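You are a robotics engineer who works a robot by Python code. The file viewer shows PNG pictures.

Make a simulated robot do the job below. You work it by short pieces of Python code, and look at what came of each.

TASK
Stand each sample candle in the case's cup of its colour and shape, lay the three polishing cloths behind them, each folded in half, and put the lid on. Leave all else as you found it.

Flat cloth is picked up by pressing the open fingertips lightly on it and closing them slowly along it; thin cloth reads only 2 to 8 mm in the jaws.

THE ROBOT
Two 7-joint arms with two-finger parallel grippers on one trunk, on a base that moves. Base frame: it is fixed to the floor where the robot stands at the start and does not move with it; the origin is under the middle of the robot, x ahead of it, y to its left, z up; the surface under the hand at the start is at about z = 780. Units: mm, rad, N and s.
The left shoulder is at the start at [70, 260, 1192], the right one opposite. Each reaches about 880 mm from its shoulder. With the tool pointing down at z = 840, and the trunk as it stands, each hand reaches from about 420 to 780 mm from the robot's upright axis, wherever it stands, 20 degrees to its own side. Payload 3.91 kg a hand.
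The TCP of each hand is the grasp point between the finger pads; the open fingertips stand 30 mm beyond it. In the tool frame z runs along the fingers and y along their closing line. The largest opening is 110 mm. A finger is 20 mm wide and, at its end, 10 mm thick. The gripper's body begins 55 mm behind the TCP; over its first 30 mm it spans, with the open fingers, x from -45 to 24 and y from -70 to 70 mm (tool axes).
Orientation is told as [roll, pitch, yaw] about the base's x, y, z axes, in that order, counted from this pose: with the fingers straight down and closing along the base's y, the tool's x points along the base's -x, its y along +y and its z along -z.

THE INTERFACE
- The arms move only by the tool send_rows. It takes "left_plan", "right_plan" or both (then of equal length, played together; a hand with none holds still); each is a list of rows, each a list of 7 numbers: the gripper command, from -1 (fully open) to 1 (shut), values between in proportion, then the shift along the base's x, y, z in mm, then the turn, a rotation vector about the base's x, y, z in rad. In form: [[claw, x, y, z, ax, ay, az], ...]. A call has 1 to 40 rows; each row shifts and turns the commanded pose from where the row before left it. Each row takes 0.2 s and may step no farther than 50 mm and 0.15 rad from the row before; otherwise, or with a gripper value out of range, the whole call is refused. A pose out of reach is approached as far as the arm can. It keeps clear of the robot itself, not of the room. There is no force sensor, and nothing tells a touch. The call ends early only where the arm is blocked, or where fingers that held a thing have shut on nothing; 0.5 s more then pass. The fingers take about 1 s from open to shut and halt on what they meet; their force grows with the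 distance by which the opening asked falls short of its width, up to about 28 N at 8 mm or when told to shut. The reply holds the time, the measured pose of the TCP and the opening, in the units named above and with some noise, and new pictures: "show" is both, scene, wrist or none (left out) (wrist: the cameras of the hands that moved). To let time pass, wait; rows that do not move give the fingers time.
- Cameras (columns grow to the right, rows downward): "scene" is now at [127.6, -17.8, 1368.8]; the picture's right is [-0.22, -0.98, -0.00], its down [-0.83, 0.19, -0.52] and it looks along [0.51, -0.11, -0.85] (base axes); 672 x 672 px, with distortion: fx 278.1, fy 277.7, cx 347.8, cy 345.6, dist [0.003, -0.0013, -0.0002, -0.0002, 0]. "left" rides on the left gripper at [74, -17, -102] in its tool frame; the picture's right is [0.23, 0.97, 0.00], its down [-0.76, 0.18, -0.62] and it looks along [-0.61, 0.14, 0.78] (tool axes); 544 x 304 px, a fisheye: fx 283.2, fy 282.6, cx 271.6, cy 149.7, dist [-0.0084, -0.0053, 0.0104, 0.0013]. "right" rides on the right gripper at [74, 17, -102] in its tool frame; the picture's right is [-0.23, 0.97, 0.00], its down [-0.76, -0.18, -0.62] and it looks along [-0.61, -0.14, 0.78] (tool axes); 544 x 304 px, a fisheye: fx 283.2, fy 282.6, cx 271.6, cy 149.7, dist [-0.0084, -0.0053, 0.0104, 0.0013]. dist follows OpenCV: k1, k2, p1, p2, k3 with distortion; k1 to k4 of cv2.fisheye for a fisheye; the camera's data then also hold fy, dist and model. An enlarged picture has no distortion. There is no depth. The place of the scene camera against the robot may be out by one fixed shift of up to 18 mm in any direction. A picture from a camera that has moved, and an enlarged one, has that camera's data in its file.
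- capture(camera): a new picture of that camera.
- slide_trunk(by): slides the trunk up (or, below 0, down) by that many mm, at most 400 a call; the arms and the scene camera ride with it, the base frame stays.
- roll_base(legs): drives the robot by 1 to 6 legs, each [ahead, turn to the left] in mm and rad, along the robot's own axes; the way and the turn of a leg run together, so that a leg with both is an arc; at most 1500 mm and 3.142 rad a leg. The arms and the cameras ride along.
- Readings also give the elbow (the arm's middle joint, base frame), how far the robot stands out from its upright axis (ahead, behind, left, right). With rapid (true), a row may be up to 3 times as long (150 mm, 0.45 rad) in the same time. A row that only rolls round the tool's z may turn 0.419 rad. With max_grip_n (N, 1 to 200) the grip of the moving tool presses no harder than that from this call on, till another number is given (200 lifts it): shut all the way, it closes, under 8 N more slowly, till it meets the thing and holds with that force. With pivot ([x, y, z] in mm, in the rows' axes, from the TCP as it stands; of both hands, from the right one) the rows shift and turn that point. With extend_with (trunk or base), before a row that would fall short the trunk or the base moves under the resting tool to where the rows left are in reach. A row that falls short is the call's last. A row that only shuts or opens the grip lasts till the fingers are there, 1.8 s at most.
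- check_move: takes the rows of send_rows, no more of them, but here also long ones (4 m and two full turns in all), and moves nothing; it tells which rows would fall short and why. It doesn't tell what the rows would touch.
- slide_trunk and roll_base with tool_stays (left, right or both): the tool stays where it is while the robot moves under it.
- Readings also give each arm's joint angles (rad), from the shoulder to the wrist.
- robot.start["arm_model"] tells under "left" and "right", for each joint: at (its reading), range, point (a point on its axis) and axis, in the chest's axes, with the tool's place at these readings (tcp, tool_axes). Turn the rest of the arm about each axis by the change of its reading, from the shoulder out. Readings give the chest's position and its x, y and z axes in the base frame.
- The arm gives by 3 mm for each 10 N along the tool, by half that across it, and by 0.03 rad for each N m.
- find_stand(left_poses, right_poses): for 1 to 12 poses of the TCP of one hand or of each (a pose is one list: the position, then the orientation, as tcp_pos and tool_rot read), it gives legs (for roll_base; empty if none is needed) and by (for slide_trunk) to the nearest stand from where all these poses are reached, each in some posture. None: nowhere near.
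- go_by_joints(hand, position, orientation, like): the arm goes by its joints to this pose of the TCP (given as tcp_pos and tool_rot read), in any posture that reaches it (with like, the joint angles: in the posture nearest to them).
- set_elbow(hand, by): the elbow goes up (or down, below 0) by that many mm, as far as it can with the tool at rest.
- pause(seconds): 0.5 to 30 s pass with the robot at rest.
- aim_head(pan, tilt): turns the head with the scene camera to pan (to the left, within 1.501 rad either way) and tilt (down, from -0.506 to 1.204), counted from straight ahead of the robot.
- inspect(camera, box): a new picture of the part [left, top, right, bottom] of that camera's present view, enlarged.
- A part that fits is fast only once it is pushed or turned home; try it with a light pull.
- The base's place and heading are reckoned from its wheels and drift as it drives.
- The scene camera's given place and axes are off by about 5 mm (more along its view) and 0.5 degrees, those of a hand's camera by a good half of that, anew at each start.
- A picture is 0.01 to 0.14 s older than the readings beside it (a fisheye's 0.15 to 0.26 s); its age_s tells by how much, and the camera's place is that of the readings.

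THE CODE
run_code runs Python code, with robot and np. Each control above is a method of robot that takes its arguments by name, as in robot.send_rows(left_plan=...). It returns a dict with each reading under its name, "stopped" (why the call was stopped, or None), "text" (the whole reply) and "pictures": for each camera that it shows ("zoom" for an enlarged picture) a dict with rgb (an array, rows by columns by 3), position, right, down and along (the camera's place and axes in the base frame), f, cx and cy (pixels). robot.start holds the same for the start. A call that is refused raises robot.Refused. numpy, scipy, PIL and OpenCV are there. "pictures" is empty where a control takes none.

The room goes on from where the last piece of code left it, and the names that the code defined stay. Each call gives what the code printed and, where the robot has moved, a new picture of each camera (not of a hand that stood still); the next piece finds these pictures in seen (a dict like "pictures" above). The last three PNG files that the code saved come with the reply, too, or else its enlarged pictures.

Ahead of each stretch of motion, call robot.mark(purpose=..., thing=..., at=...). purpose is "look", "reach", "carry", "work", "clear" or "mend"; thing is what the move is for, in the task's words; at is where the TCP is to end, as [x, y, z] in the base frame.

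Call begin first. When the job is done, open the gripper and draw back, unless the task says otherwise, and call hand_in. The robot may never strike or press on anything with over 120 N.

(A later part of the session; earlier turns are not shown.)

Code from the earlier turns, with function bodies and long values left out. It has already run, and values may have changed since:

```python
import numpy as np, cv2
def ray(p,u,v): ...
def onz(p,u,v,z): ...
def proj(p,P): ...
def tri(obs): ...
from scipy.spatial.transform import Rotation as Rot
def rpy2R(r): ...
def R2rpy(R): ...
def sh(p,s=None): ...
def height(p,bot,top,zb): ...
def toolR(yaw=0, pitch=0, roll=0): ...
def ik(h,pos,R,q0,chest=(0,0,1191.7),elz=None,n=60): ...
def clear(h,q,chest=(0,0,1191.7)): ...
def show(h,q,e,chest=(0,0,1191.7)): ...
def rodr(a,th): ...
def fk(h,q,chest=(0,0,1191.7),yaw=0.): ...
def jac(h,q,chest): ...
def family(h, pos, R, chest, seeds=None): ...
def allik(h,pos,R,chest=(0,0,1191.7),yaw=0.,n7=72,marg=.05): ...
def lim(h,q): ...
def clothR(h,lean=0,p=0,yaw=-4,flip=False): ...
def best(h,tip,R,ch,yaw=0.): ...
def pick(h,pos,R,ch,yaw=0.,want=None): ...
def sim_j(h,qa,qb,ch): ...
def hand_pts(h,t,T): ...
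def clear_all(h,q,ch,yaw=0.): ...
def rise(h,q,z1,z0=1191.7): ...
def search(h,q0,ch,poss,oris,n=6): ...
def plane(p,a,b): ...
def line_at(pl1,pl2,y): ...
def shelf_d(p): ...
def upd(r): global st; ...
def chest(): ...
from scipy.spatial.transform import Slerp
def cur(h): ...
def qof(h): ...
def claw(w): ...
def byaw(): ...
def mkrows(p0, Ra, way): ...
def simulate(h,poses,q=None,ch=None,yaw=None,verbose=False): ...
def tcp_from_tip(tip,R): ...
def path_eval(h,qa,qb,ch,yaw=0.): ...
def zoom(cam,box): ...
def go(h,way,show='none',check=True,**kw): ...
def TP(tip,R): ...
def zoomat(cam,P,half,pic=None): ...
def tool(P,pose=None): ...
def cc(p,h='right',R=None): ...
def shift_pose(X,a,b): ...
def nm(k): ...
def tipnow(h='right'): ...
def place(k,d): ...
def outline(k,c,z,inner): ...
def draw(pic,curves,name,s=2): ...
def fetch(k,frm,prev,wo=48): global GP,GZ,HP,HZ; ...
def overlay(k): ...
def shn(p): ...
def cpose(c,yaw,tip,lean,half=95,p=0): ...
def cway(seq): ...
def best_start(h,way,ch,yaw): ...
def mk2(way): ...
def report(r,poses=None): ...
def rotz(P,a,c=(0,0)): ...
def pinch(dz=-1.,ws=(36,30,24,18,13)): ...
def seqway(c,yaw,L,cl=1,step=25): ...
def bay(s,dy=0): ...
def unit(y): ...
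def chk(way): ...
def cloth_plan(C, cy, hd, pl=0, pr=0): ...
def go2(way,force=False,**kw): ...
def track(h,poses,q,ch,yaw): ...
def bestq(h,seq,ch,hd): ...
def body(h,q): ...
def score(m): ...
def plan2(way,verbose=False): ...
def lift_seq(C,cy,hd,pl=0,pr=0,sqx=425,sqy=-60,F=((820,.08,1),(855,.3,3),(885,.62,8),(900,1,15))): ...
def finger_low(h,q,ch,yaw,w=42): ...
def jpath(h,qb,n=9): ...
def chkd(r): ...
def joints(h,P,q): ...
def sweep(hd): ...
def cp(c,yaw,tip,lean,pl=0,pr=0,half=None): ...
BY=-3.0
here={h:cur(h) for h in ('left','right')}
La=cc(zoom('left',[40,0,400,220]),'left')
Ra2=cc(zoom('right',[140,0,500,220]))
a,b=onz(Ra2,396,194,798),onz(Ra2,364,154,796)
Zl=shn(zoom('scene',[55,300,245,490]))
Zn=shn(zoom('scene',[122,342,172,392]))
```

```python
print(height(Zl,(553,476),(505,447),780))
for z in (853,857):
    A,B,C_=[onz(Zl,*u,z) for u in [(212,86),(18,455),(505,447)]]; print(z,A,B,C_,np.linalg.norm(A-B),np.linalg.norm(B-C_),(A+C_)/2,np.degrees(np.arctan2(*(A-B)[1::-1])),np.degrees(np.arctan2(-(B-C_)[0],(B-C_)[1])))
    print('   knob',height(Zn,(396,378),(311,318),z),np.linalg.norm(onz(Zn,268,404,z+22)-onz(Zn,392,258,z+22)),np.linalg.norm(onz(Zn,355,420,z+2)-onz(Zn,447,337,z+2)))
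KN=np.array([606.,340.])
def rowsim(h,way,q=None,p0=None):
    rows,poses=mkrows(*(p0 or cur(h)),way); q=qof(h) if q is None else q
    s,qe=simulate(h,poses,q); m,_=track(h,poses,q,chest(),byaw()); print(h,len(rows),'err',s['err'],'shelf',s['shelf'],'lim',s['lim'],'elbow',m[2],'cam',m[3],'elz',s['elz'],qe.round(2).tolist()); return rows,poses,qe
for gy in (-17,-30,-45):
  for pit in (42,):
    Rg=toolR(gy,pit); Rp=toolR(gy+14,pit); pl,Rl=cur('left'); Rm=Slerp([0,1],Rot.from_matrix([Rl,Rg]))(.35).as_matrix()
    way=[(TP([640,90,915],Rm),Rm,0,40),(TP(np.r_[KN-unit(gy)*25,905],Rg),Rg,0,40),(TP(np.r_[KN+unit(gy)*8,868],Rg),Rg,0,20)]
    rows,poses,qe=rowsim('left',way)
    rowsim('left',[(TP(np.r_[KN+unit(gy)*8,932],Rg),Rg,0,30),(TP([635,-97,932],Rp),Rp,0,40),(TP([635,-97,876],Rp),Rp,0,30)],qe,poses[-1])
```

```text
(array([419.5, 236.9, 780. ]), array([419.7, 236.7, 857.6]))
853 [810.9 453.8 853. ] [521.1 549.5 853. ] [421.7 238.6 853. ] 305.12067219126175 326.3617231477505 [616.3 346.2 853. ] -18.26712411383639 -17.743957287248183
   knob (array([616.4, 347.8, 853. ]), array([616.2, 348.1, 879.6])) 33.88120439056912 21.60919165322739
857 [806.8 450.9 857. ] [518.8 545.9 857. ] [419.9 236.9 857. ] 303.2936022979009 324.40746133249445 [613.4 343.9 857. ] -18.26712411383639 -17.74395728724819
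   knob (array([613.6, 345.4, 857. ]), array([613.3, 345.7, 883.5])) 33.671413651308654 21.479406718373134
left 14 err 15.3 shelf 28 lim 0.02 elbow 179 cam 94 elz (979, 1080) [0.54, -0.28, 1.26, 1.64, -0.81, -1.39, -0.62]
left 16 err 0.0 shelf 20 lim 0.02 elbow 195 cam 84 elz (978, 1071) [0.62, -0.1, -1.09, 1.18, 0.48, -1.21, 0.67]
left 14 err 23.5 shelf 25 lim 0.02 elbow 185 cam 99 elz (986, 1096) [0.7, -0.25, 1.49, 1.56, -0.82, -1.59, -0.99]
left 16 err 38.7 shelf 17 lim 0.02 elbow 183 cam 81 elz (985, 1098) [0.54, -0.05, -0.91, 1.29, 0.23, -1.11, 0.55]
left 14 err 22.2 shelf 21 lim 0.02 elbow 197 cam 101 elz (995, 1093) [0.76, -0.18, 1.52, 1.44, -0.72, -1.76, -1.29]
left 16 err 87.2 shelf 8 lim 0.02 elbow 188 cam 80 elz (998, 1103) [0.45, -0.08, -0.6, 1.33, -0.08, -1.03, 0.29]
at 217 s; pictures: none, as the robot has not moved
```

```python
KN=np.array([613.4,345.]); CC=np.array([626.,-98.]); res=[]
for gy in (10,-5,-18,-32,-45):
  for pit in (38,45):
    Rg=toolR(gy,pit); Rp=toolR(gy+15,pit); o=unit(gy)*8; o2=unit(gy+15)*8
    p0=TP(np.r_[KN+o,868],Rg)
    rows,poses=mkrows(p0,Rg,[(TP(np.r_[KN+o,930],Rg),Rg,0,35),(TP(np.r_[CC+o2,930],Rp),Rp,0,50),(TP(np.r_[CC+o2,876],Rp),Rp,0,30)])
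    b=None
    for q in allik('left',p0,Rg,chest(),byaw(),n7=24):
        if q[1]>1.4 or q[0]>1.0: continue
        m,qe=track('left',poses,q,chest(),byaw())
        if m[0]>.5: continue
        s,_=simulate('left',poses,q); sc=min(score(m),s['shelf']*2)
        if b is None or sc>b[0]: b=(round(sc),m,s['shelf'],q.round(2).tolist(),qe.round(2).tolist())
    print(gy,pit,b)
```

```text
10 38 (21, (np.float64(0.0), np.float64(0.17), 270, 103), 12, [0.13, 0.2, 0.18, 1.71, -0.24, -1.21, 0.39], [0.8, -0.23, -1.18, 0.88, 0.15, -1.47, 1.47])
10 45 (24, (np.float64(0.0), np.float64(0.18), 278, 146), 21, [0.2, 0.73, -0.51, 1.73, -0.19, -1.01, 1.17], [0.85, -0.22, -1.35, 0.87, -0.0, -1.48, 1.74])
-5 38 (24, (np.float64(0.0), np.float64(0.19), 237, 86), 12, [0.33, -0.18, 0.78, 1.68, -0.4, -1.29, -0.39], [0.71, -0.16, -1.14, 1.05, 0.38, -1.37, 1.0])
-5 45 (58, (np.float64(0.0), np.float64(0.3), 299, 135), 29, [0.1, 0.61, -0.14, 1.69, -0.51, -0.8, 0.91], [0.79, -0.1, -1.36, 1.08, 0.2, -1.38, 1.37])
-18 38 (3, (np.float64(0.0), np.float64(0.11), 223, 75), 12, [0.48, -0.18, 1.09, 1.58, -0.89, -1.4, -0.39], [0.68, -0.06, -1.08, 1.19, 0.1, -1.29, 1.02])
-18 45 (60, (np.float64(0.0), np.float64(0.34), 300, 124), 30, [0.12, 0.45, 0.19, 1.59, -0.88, -0.71, 0.65], [0.69, -0.04, -1.25, 1.2, 0.35, -1.23, 0.96])
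-32 38 (-20, (np.float64(0.0), np.float64(0.05), 321, 138), -10, [0.28, 0.53, 0.16, 1.43, -1.19, -0.66, 0.65], [0.7, 0.02, -1.03, 1.26, -0.28, -1.15, 1.14])
-32 45 (46, (np.float64(0.0), np.float64(0.33), 312, 130), 23, [0.19, 0.63, 0.03, 1.47, -0.97, -0.45, 0.65], [0.62, 0.03, -1.09, 1.31, 0.12, -1.08, 0.83])
-45 38 (-52, (np.float64(0.4), np.float64(0.02), 314, 137), -26, [0.38, 0.48, 0.29, 1.24, -1.4, -0.66, 0.39], [0.64, 0.03, -0.86, 1.28, -0.41, -1.04, 0.9])
-45 45 (-6, (np.float64(0.0), np.float64(0.08), 291, 127), 6, [0.3, 0.58, 0.16, 1.27, -1.24, -0.4, 0.39], [0.51, 0.01, -0.8, 1.34, -0.09, -0.96, 0.54])
at 217 s; pictures: none, as the robot has not moved
```

```python
GYW=-15; Rg=toolR(GYW,45); PRE=(TP(np.r_[KN-unit(GYW)*28,903],Rg),Rg)
Q=[q for q in allik('left',*PRE,chest(),byaw(),n7=120) if q[1]<1.4 and q[0]<1.0]
qpre=min(Q,key=lambda q:np.abs(q-[0.1,0.5,0.05,1.72,-0.75,-0.8,0.72]).sum()); print(qpre.round(2).tolist()); jpath('left',qpre,11)
for s in np.linspace(0,1,6):
    _,_,t,T=fk('left',qof('left')+(qpre-qof('left'))*s,chest(),byaw()); print('   cam',t+T@[74,-17,-102],'body',min([t+T@[x,y,-55] for x in (-45,24) for y in (-70,70)],key=lambda p:p[2]))
Ro=toolR(52,30); pr_,Rr=cur('right'); Rm=Slerp([0,1],Rot.from_matrix([Rr,Ro]))(.4).as_matrix()
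wayR=[(TP([590,-270,885],Rm),Rm,claw(70),42),(TP([420,-345,865],Ro),Ro,-1,42)]
rowsim('right',wayR)
```

```text
[0.04, 0.51, 0.24, 1.8, -0.99, -0.77, 0.88]
   0.00 low [675.6   8.8 855.3] shelf 66 body [332. 118.]
   0.10 low [669.4  29.5 846. ] shelf 73 body [338. 117.]
   0.20 low [663.5  53.9 840.3] shelf 79 body [345. 118.]
   0.30 low [657.4  81.7 837.8] shelf 83 body [354. 120.]
   0.40 low [650.5 112.5 838.4] shelf 86 body [364. 123.]
   0.50 low [642.3 146.  841.8] shelf 87 body [375. 127.]
   0.60 low [632.4 181.3 848. ] shelf 87 body [388. 132.]
   0.70 low [620.4 217.6 856.7] shelf 86 body [402. 137.]
   0.80 low [606.3 254.  867.8] shelf 81 body [418. 143.]
   0.90 low [589.9 289.8 880.9] shelf 78 body [434. 149.]
   1.00 low [587.6 384.2 895.9] shelf 78 body [451. 155.]
   cam [609.1  81.7 964.8] body [593.4  30.3 896.7]
   cam [585.3 138.3 932.4] body [579.5  68.4 881.3]
   cam [556.7 197.7 913.8] body [565.9 118.2 880.2]
   cam [523.3 258.7 909.8] body [548.7 177.7 891.8]
   cam [484.6 318.5 920.3] body [524.9 242.  914.4]
   cam [441.3 373.7 943.9] body [530. 440. 946.]
right 8 err 47.5 shelf 39 lim 0.02 elbow 188 cam 99 elz (999, 1026) [0.39, -0.38, 0.98, 1.9, -0.11, -1.98, -1.79]
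at 217 s; pictures: none, as the robot has not moved
```

```python
pl,Rl=cur('left'); Rm=Slerp([0,1],Rot.from_matrix([Rl,Rg]))(.45).as_matrix(); Rr2=clothR('right',24,0,-4)
way=[({'left':(TP([600,70,928],Rm),Rm),'right':(TP([405,-265,885],Rr2),Rr2)},{'left':claw(58),'right':claw(80)},42)]
rows,poses,ok=plan2(way); print(ok)
_,q1=simulate('left',poses['left'])
qpre=min(Q,key=lambda q:np.abs(q-[0.1,0.6,-0.05,1.8,-0.75,-0.8,0.9]).sum()); print(qpre.round(2).tolist())
for s in np.linspace(0,1,9):
    q=q1+(qpre-q1)*s; _,_,t,T=fk('left',q,chest(),byaw()); print(' low',finger_low('left',q,chest(),byaw(),58),'cam',t+T@[74,-17,-102],'shelf %.0f'%clear_all('left',q,chest(),byaw())[0],np.round(body('left',q)))
o=unit(GYW)*8; Rp=toolR(GYW+15,45)
rowsim('left',[(TP(np.r_[KN+o,868],Rg),Rg,0,20),(TP(np.r_[KN+o,930],Rg),Rg,0,30),(TP([634,-98,930],Rp),Rp,0,40),(TP([634,-98,876],Rp),Rp,0,30)],qpre,PRE);
```

```text
sim left 7 err 0.0 shelf 26 lim 0.49 elbow-out 318 cam 96 elz (990, 1039) [0.28, 0.16, -0.54, 1.85, 0.12, -1.37, -0.46]
 sim right 7 err 0.0 shelf 54 lim 0.28 elbow-out 217 cam 101 elz (965, 1025) [-0.1, -0.12, 0.09, 2.18, -0.48, -1.66, -1.27]
 check: every row is in reach
True
[0.03, 0.71, -0.01, 1.82, -0.79, -0.68, 1.03]
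 low [569.7  56.5 905.2] cam [478.2 139.5 987.3] shelf 26 [318.  96.]
 low [583.5  93.4 895.7] cam [481.5 170.9 970.4] shelf 40 [342. 100.]
 low [593.2 129.4 888.7] cam [482.9 202.2 956.1] shelf 53 [366. 107.]
 low [598.7 164.2 884.2] cam [482.2 233.1 944.7] shelf 63 [390. 116.]
 low [600.2 197.5 882. ] cam [479.  263.4 936.6] shelf 71 [415. 125.]
 low [597.7 229.3 882.1] cam [473.4 292.8 932.2] shelf 76 [439. 135.]
 low [591.5 259.7 884.5] cam [465.1 321.1 931.8] shelf 79 [463. 145.]
 low [582.  288.8 889. ] cam [454.3 348.2 935.6] shelf 79 [486. 154.]
 low [589.6 391.9 895.9] cam [441.2 373.7 943.9] shelf 78 [508. 162.]
left 20 err 0.0 shelf 30 lim 0.37 elbow 312 cam 133 elz (1018, 1082) [0.75, -0.03, -1.31, 1.19, 0.21, -1.28, 1.19]
at 217 s; pictures: scene
```

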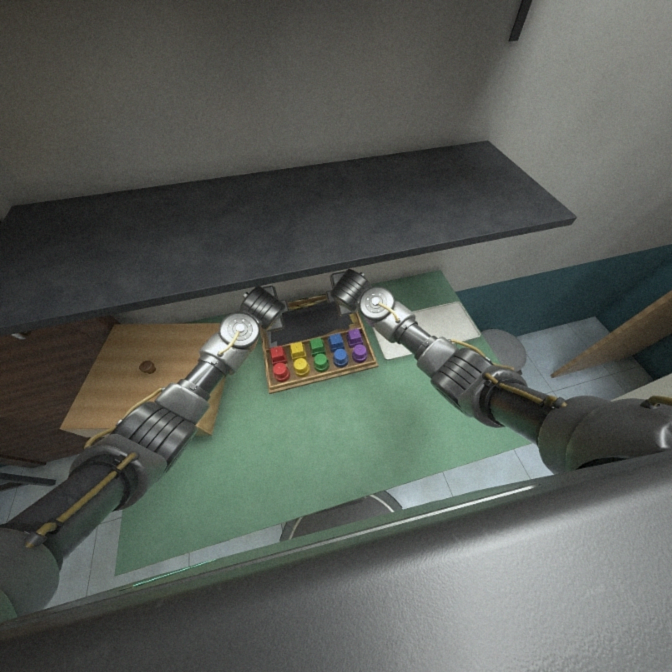

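```python
PRE=(TP(np.r_[KN-unit(GYW)*30,909],Rg),Rg)
Q=[q for q in allik('left',*PRE,chest(),byaw(),n7=120) if q[1]<1.4 and q[0]<1.0]
qpre=min(Q,key=lambda q:np.abs(q-[0.03,0.71,-0.01,1.82,-0.79,-0.68,1.03]).sum()); print(qpre.round(2).tolist())
robot.mark(purpose='reach',thing='lid',at=TP(np.r_[KN+unit(GYW)*8,868],Rg).round().tolist())
r=go2(way)
low=min(finger_low('left',qof('left')+(qpre-qof('left'))*s,chest(),byaw(),58)[2] for s in np.linspace(0,1,12)); print(low)
if low>880:
    joints('left',PRE,qpre)
    Lk=cc(zoomat('left',[KN[0],KN[1],872],60),'left'); Zc1=shn(zoom('scene',[248,280,388,420])); Rc1=cc(zoom('right',[0,0,300,220]))
```

```text
[0.02, 0.69, 0.04, 1.84, -0.85, -0.7, 1.03]
 sim left 7 err 0.0 shelf 26 lim 0.49 elbow-out 318 cam 96 elz (990, 1039) [0.28, 0.16, -0.54, 1.85, 0.12, -1.37, -0.46]
 sim right 7 err 0.0 shelf 54 lim 0.28 elbow-out 217 cam 101 elz (965, 1025) [-0.1, -0.12, 0.09, 2.18, -0.48, -1.66, -1.27]
 check: every row is in reach
 left tip=[600.1  69.3 927.7] err=[ 0.1 -0.9 -0.2] rot=[ 0.4 -0.   0.1] w=58.1 el=[235.0, 285.0, 991.0] q=[0.29, 0.17, -0.56, 1.85, 0.13, -1.38, -0.45] shelf=26
 right tip=[ 404.7 -264.5  885.1] err=[-0.3  0.3  0.1] rot=[ 0.3 -0.   0.2] w=80.3 el=[36.0, -226.0, 966.0] q=[-0.11, -0.11, 0.07, 2.19, -0.43, -1.66, -1.3] shelf=126
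 stopped None chest [   0.1   -0.3 1343.5] yaw -0.105 t 218.6
886.1229600174906
 left tip=[585.1 353.2 908.9]  w=58.1 el=[160.0, 488.0, 1054.0] q=[0.02, 0.69, 0.04, 1.84, -0.85, -0.7, 1.04] shelf=74
 right tip=[ 405.  -264.5  884.7]  w=80.3 el=[36.0, -227.0, 966.0] q=[-0.11, -0.1, 0.07, 2.19, -0.43, -1.66, -1.29] shelf=126
 stopped None chest [   0.5   -0.  1343.6] yaw -0.105 t 220.9
at 221 s; pictures: scene, right, left, 369_zoom.png, 370_zoom.png, 371_zoom.png
```

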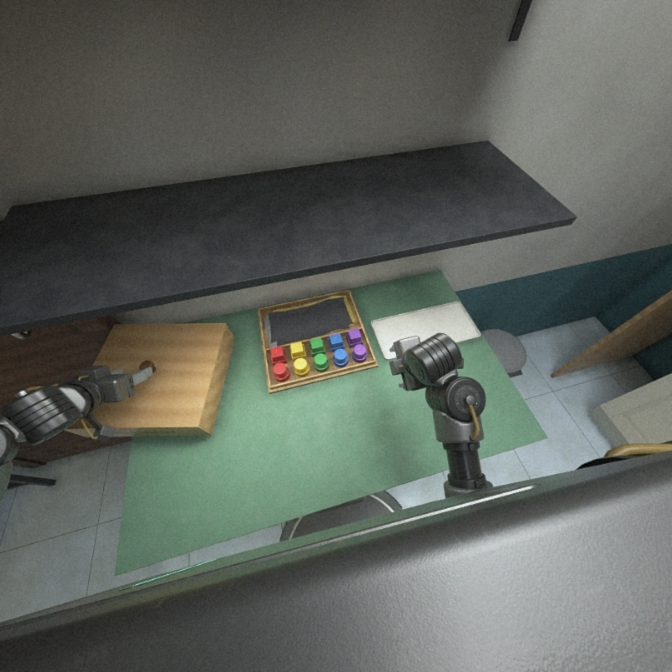

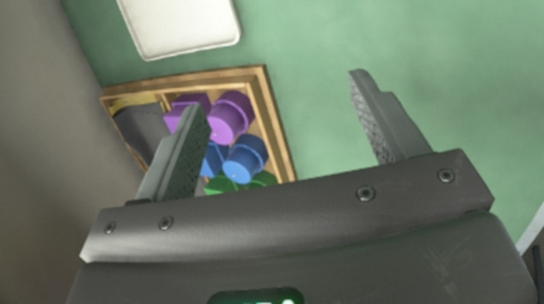

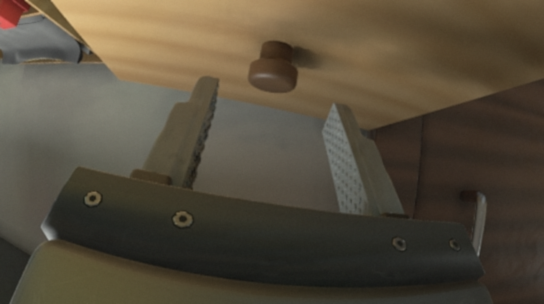

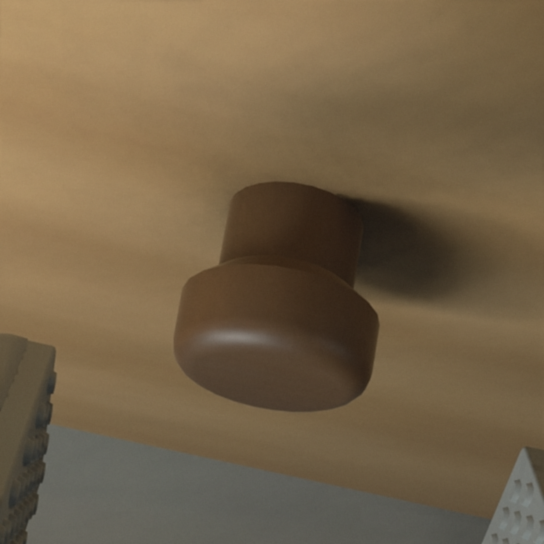

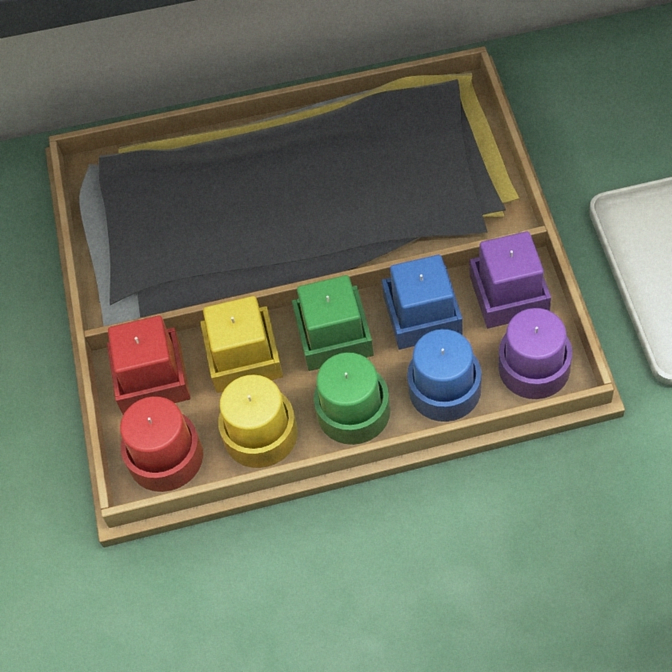

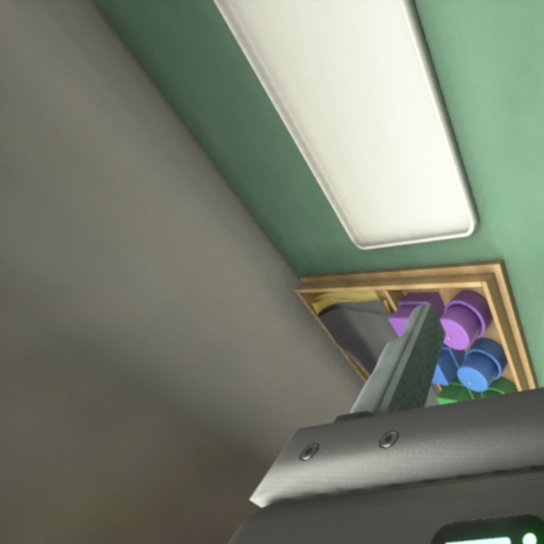

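```python
S=robot.capture(camera='scene')['pictures']['scene']
L=robot.capture(camera='left')['pictures']['left']
from PIL import Image
Image.fromarray(S['rgb']).resize((1344,1344),Image.LANCZOS).save('s.png')
Image.fromarray(L['rgb']).resize((1088,608),Image.LANCZOS).save('l.png')
```

```text
at 221 s; pictures: s.png, l.png
```

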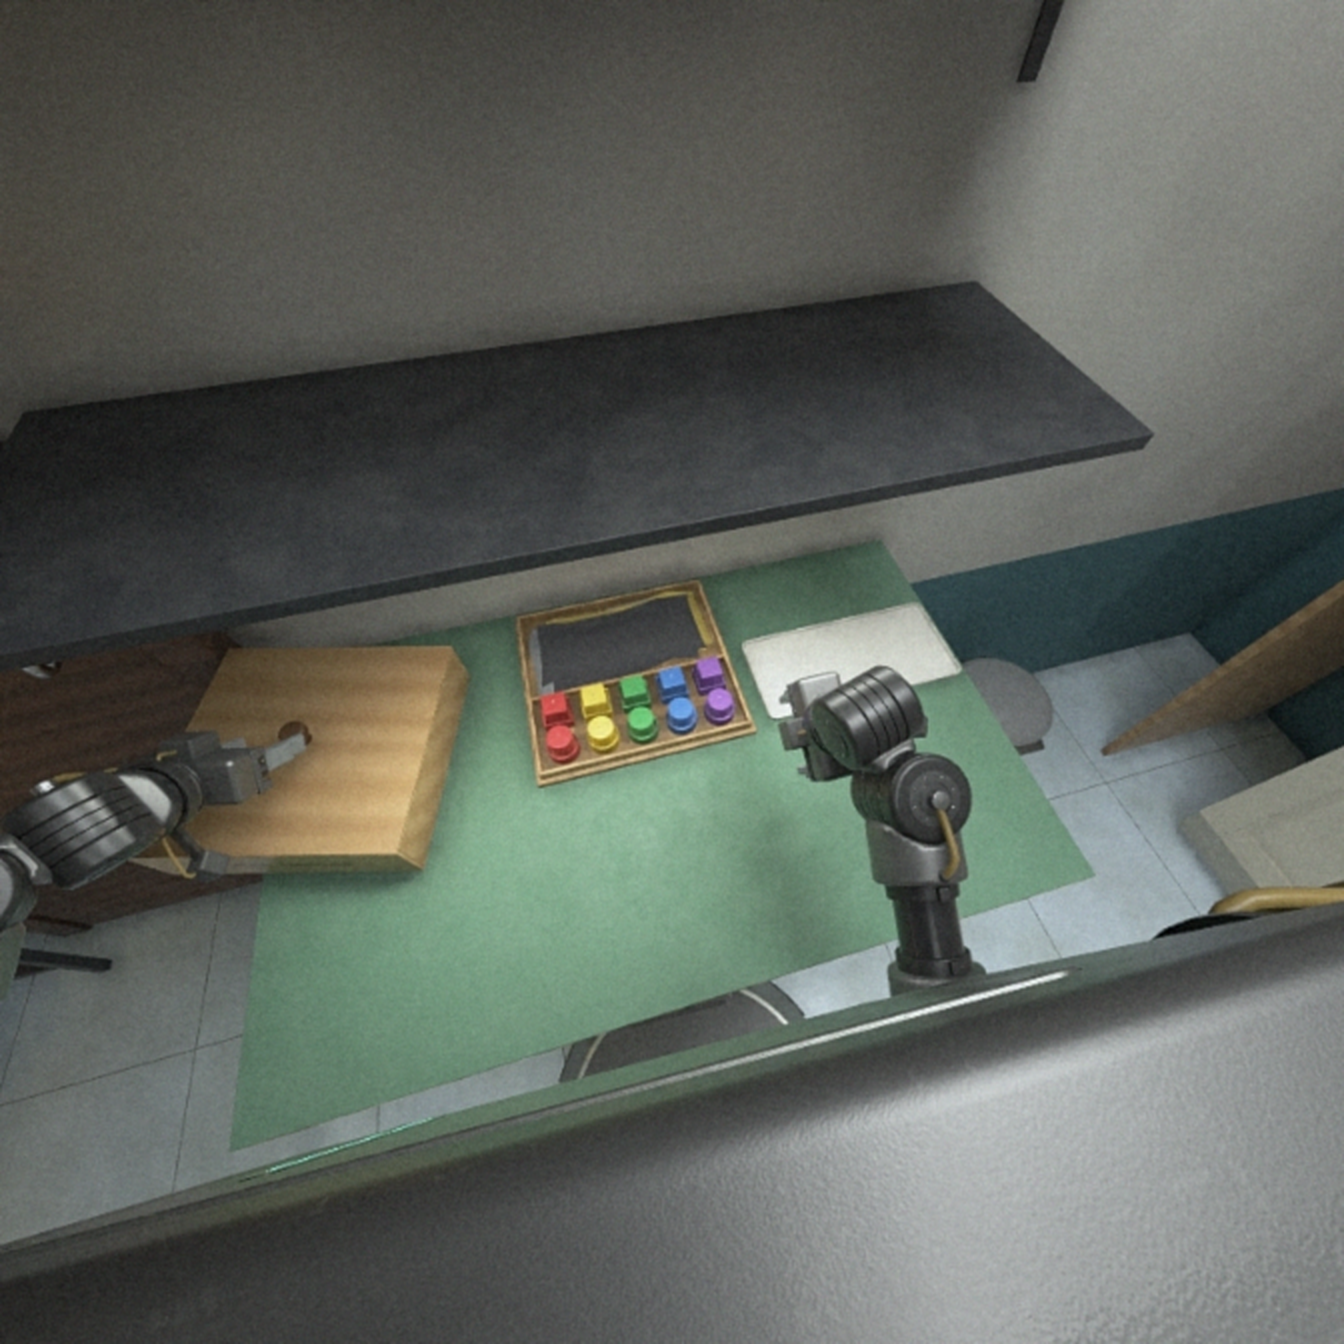

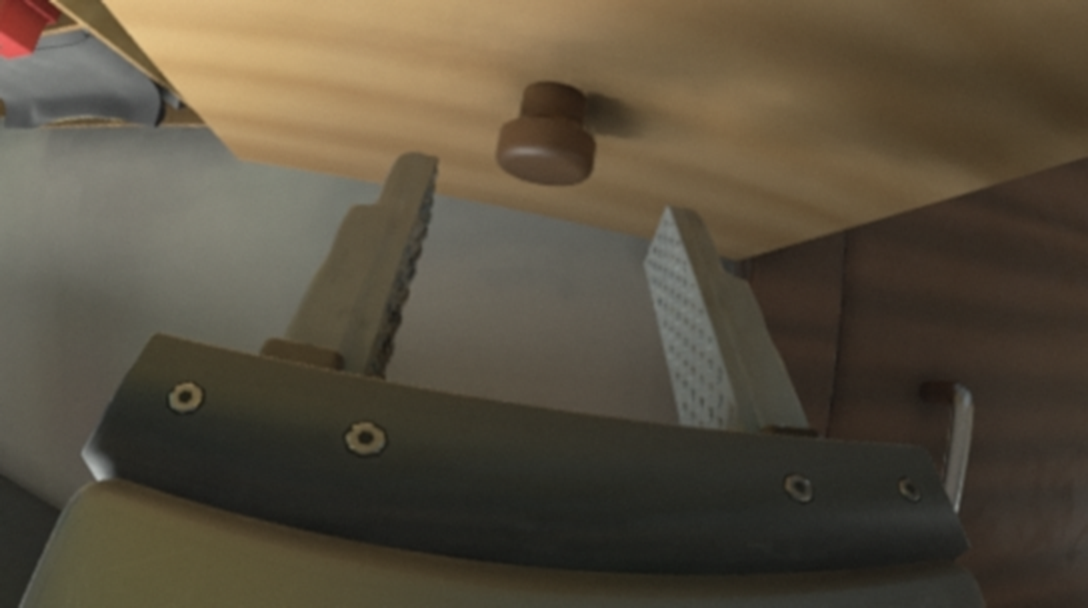

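```python
Image.fromarray(Lk['rgb']).save('lk.png'); Image.fromarray(Zn['rgb']).save('zn.png')
print(Lk['rgb'].shape,Zn['rgb'].shape,Lk['position'],Zn['position'])
print('top',tri([(Lk,270,372),(Zn,311,318)]))
# distance from the head's width
o,d1=ray(Lk,174,340); o,d2=ray(Lk,379,330); a=np.arccos(d1@d2); dm=(d1+d2)/np.linalg.norm(d1+d2)
for D in (33,34,35,36): print(D, o+dm*(D/2/np.sin(a/2)))
for z in (883,884,885,886): print(z,onz(Lk,270,372,z),onz(Zn,311,318,z))
print('tip',tipnow('left'),cur('left'))
for n,(u,v) in dict(BL=(49,137),BR=(485,47),FR=(613,384),FL=(101,511)).items(): print(n,onz(Zc1,u,v,807))
for n,(u,v) in dict(pFL=(99,541),pFR=(624,408)).items(): print(n,onz(Zc1,u,v,788))
print(tri([(Zc1,613,384),(Rc1,484,281)]),tri([(Zc1,485,47),(Rc1,295,290)]),tri([(Zc1,624,408),(Rc1,500,262)]))
Image.fromarray(Zc1['rgb']).resize((1344,1344),Image.LANCZOS).save('zc1.png')
```

```text
(544, 544, 3) (672, 672, 3) [442.1 374.  948.2] [ 135.5  -42.2 1521. ]
top (array([613.8, 346.2, 882.9]), [0.1, 0.1])
33 [613.3 346.3 876.8]
34 [618.5 345.5 874.7]
35 [623.7 344.7 872.5]
36 [628.9 343.8 870.3]
883 [613.6 346.3 883. ] [613.7 346.  883. ]
884 [611.  346.7 884. ] [612.9 345.4 884. ]
885 [608.4 347.1 885. ] [612.2 344.8 885. ]
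886 [605.7 347.6 886. ] [611.4 344.2 886. ]
tip [585.1 353.2 908.9] (array([564.7, 358.7, 930.2]), array([[-0.7,  0.3,  0.7],
       [ 0.2,  1. , -0.2],
       [-0.7, -0. , -0.7]]))
BL [776.4  50.7 807. ]
BR [ 758.6 -257.5  807. ]
FR [ 475.2 -243.   807. ]
FL [492.4  66.7 807. ]
pFL [483.5  74.1 788. ]
pFR [ 466.4 -248.6  788. ]
(array([ 474.5, -242.6,  808.6]), [0.1, 0.1]) (array([ 756.4, -255.9,  808.2]), [1.4, 1.4]) (array([ 466.7, -248.7,  788.1]), [0.3, 0.3])
at 221 s; pictures: lk.png, zn.png, zc1.png
```

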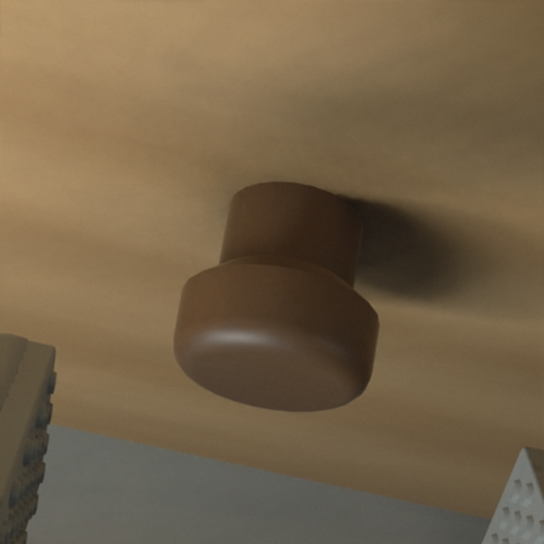

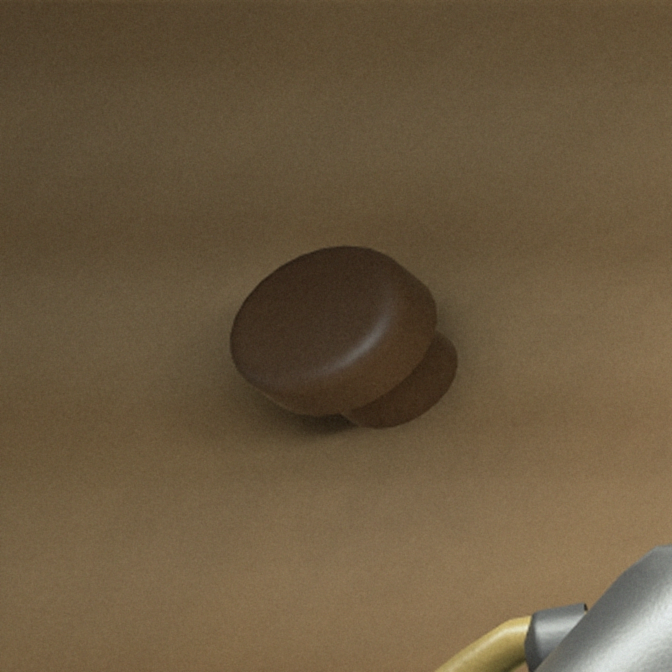

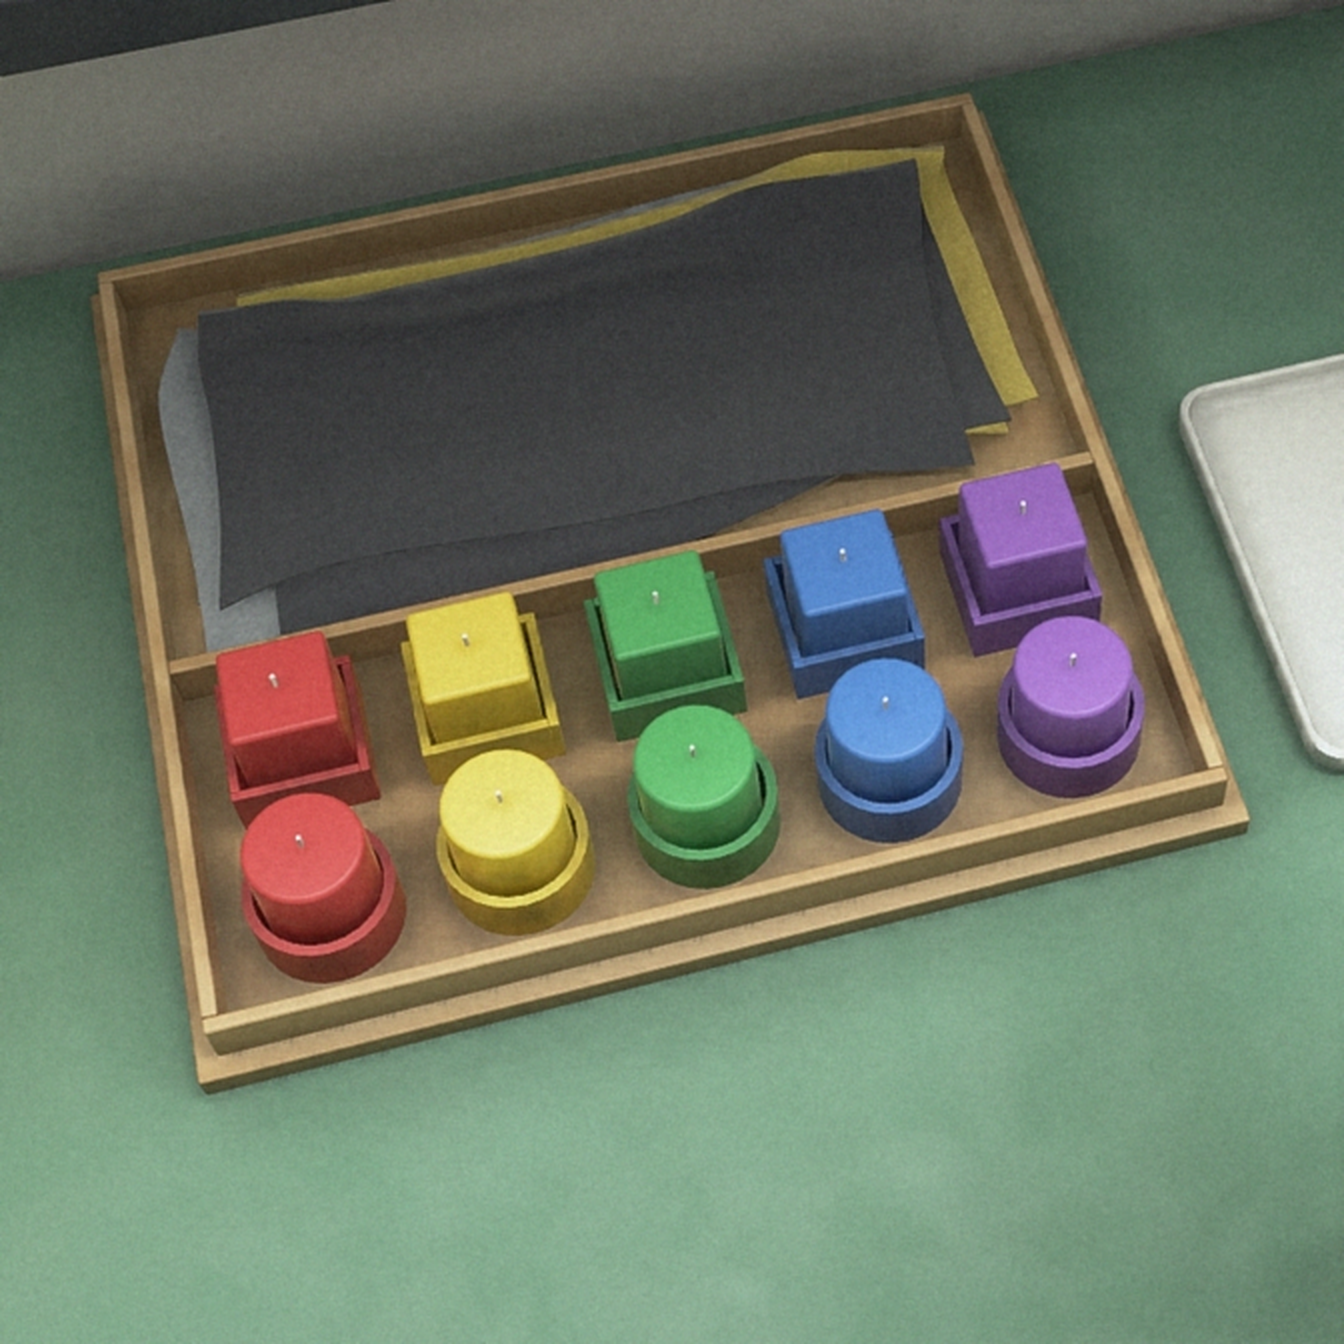

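```python
KN=np.array([613.8,346.2]); CC=np.array([626.0,-95.0])
ug=np.array(unit(GYW))[:2]
tg=np.array([*(KN+ug*9),867.5])
way=[(TP(tg,Rg),Rg,claw(58),-4)]
rowsim('left',way)
robot.mark(purpose='reach',thing='lid',at=TP(tg,Rg).tolist())
r=go('left',way)
assert not r['stopped']
L1=cc(zoom('left',[190,40,390,240]),'left'); Image.fromarray(L1['rgb']).save('l1.png')
Z1=shn(zoom('scene',[105,325,185,405])); Image.fromarray(Z1['rgb']).save('z1.png')
```

```text
left 4 err 0.0 shelf 77 lim 0.65 elbow 476 cam 158 elz (1037, 1049) [0.11, 0.61, -0.05, 1.63, -0.7, -0.66, 0.83]
left n=4 stopped=None tip=[622.4 343.6 867.2] err=[-0.1 -0.3 -0.3] rot=[ 0.   0.1 -0.1] w=58.1 el=[185.0, 459.0, 1038.0] q=[0.11, 0.61, -0.05, 1.63, -0.7, -0.66, 0.84] shelf=95 cz=1343.6
at 223 s; pictures: scene, left, l1.png, z1.png
```

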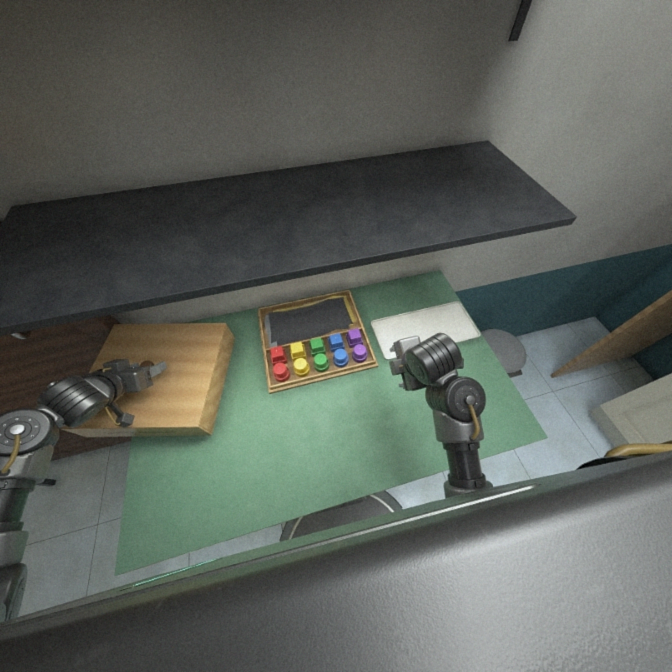

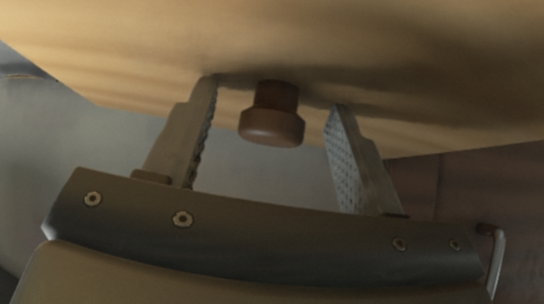

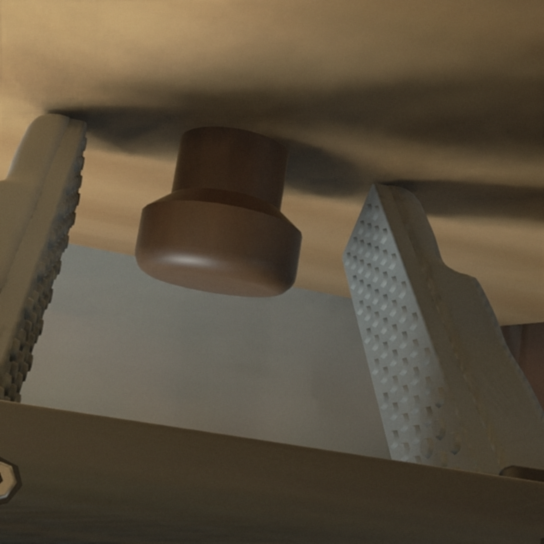

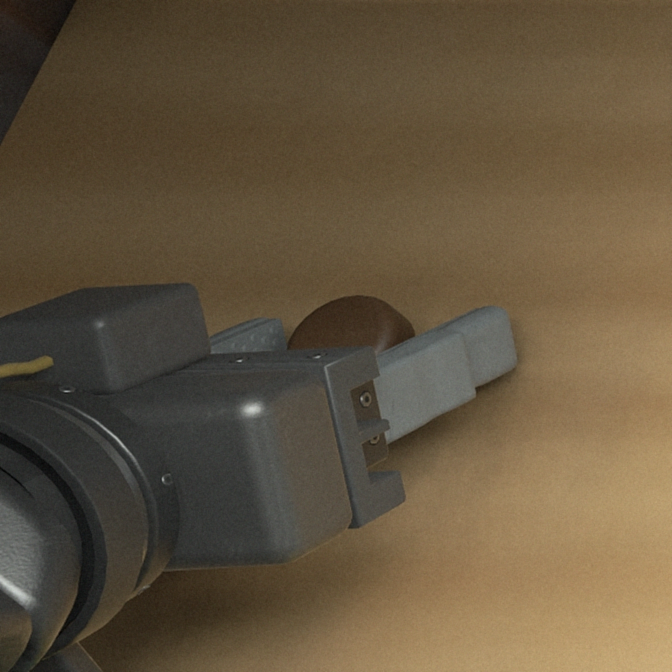

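```python
p,R=cur('left')
o,d1=ray(L1,137,235); o,d2=ray(L1,301,255); a=np.arccos(d1@d2); dm=(d1+d2)/np.linalg.norm(d1+d2)
for D in (32,33,34): 
    X=o+dm*(D/2/np.sin(a/2)); print(D,X,R.T@(X-p))
X,e=tri([(L1,216,274),(Lk,270,372),(Zn,311,318)]); print(X,e,R.T@(X-p))
# lid corners before lifting
ZL0=shn(zoom('scene',[55,290,255,490])); Image.fromarray(ZL0['rgb']).resize((1344,1344),Image.LANCZOS).save('zl0.png')
```

```text
32 [609.6 347.2 878.5] [ 1.4  0.2 12.6]
33 [613.7 346.7 877.6] [-0.8  0.7 16.1]
34 [617.7 346.1 876.7] [-3.1  1.3 19.6]
[613.8 346.5 883.1] [0.7, 0.2, 0.4] [-4.9  0.5 12.4]
at 223 s; pictures: zl0.png
```

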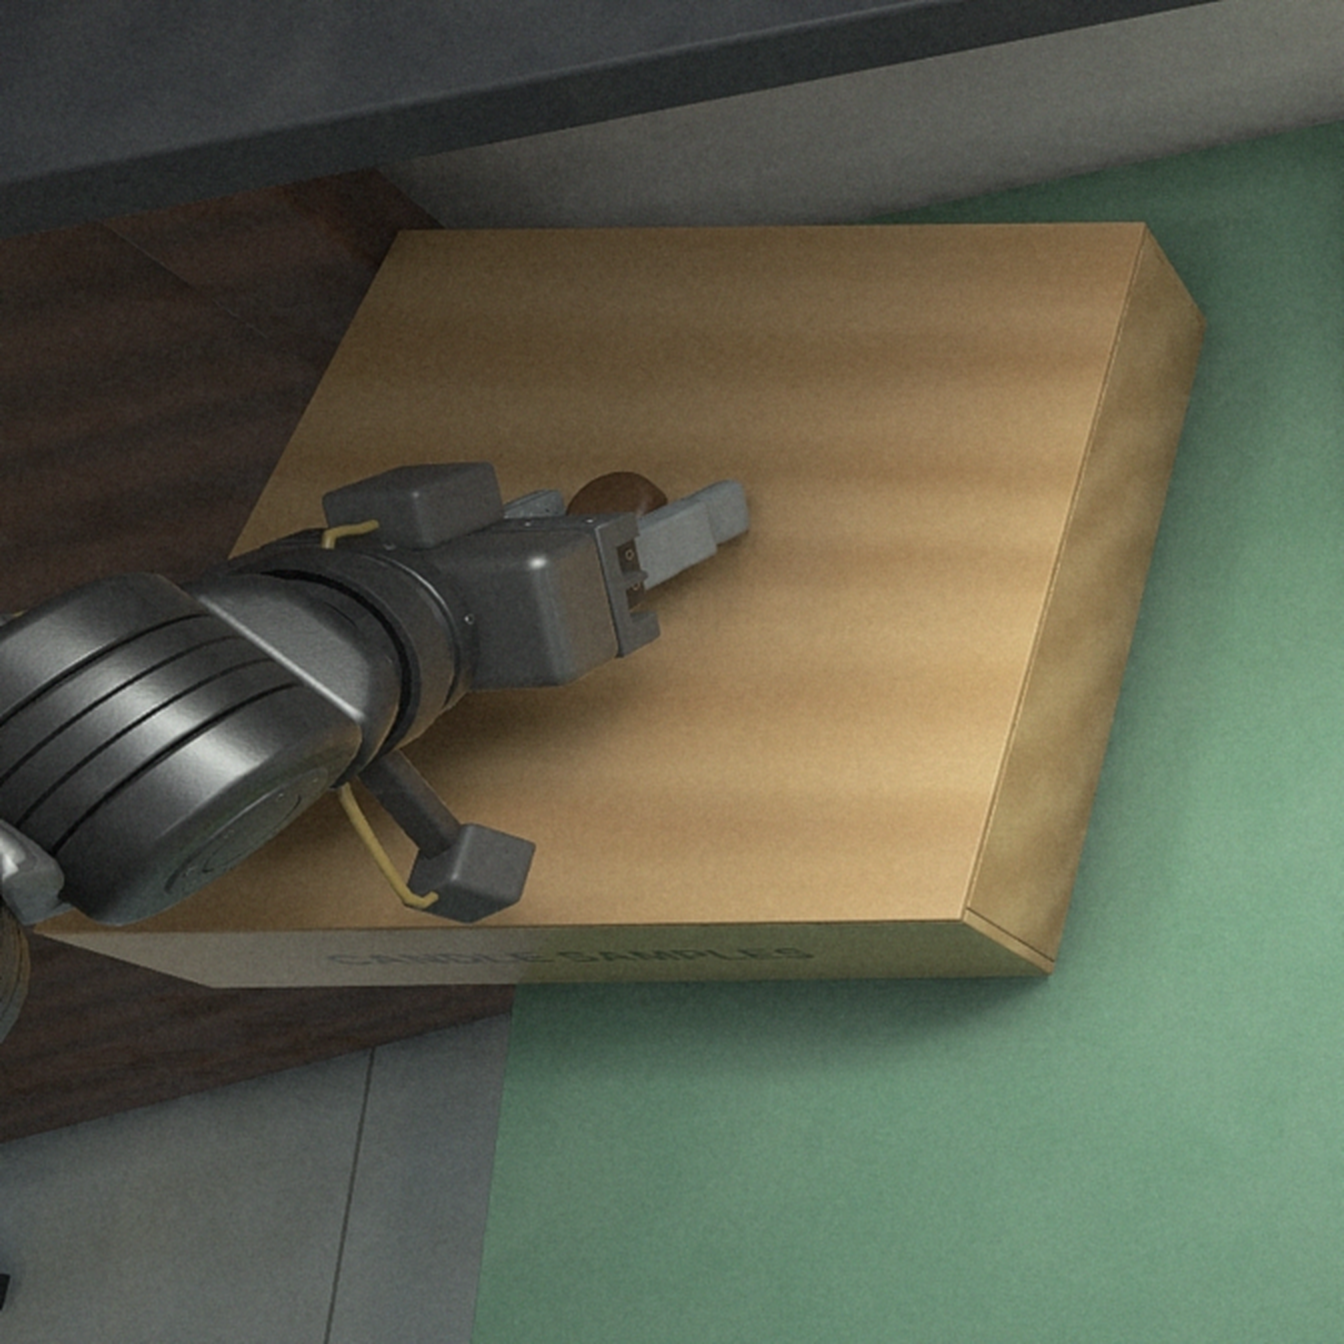

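```python
for n,(u,v) in dict(BL=(399,230),BR=(1144,222),FR=(962,919)).items(): print(n,onz(ZL0,(u+.5)/2-.5,(v+.5)/2-.5,857))
for n,(u,v) in dict(bBR=(1207,322),bFR=(1052,975),bFL=(212,987)).items(): print(n,onz(ZL0,(u+.5)/2-.5,(v+.5)/2-.5,780))
r=chkd(robot.send_rows(left_plan=[[1,0,0,0,0,0,0]]))
print('width',r['left_width'])
assert 27<r['left_width']<36
t0=tipnow('left')
t1=t0+np.array([-3,-1,8]); t2=t0+np.array([-6,-8,35]); t3=np.array([t0[0]-6,t0[1]-30,928])
way=[(TP(t1,Rg),Rg,1,-2),(TP(t2,Rg),Rg,1,-2),(TP(t3,Rg),Rg,1,-2)]
rowsim('left',way)
robot.mark(purpose='carry',thing='lid',at=TP(np.array([635,-95,876.]),toolR(0,45)).tolist())
r=go('left',way)
assert not r['stopped']
ZL1=shn(zoom('scene',[45,280,255,490])); Image.fromarray(ZL1['rgb']).resize((1344,1344),Image.LANCZOS).save('zl1.png')
```

```text
BL [807.8 452.2 857. ]
BR [708.1 143.8 857. ]
FR [419.2 236.2 857. ]
bBR [705.5 143.2 780. ]
bFR [418.4 236.6 780. ]
bFL [517.8 544.8 780. ]
 left tip=[621.8 343.5 867.2]  w=31.2 el=[184.0, 459.0, 1038.0] q=[0.11, 0.61, -0.05, 1.63, -0.7, -0.66, 0.83] shelf=96
 right tip=[ 404.9 -264.5  884.8]  w=80.3 el=[36.0, -227.0, 966.0] q=[-0.11, -0.1, 0.07, 2.19, -0.43, -1.66, -1.29] shelf=126
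 stopped None chest [   0.3    0.1 1343.6] yaw -0.105 t 223.7
width 31.2
left 6 err 0.0 shelf 41 lim 0.55 elbow 478 cam 158 elz (1038, 1046) [0.17, 0.63, -0.03, 1.82, -0.92, -0.81, 1.09]
left n=6 stopped=None tip=[615.9 314.2 928.3] err=[0.1 0.7 0.3] rot=[ 0.   0.  -0.1] w=31.2 el=[202.0, 464.0, 1047.0] q=[0.17, 0.63, -0.03, 1.83, -0.92, -0.81, 1.1] shelf=40 cz=1343.5
at 225 s; pictures: scene, left, zl1.png
```

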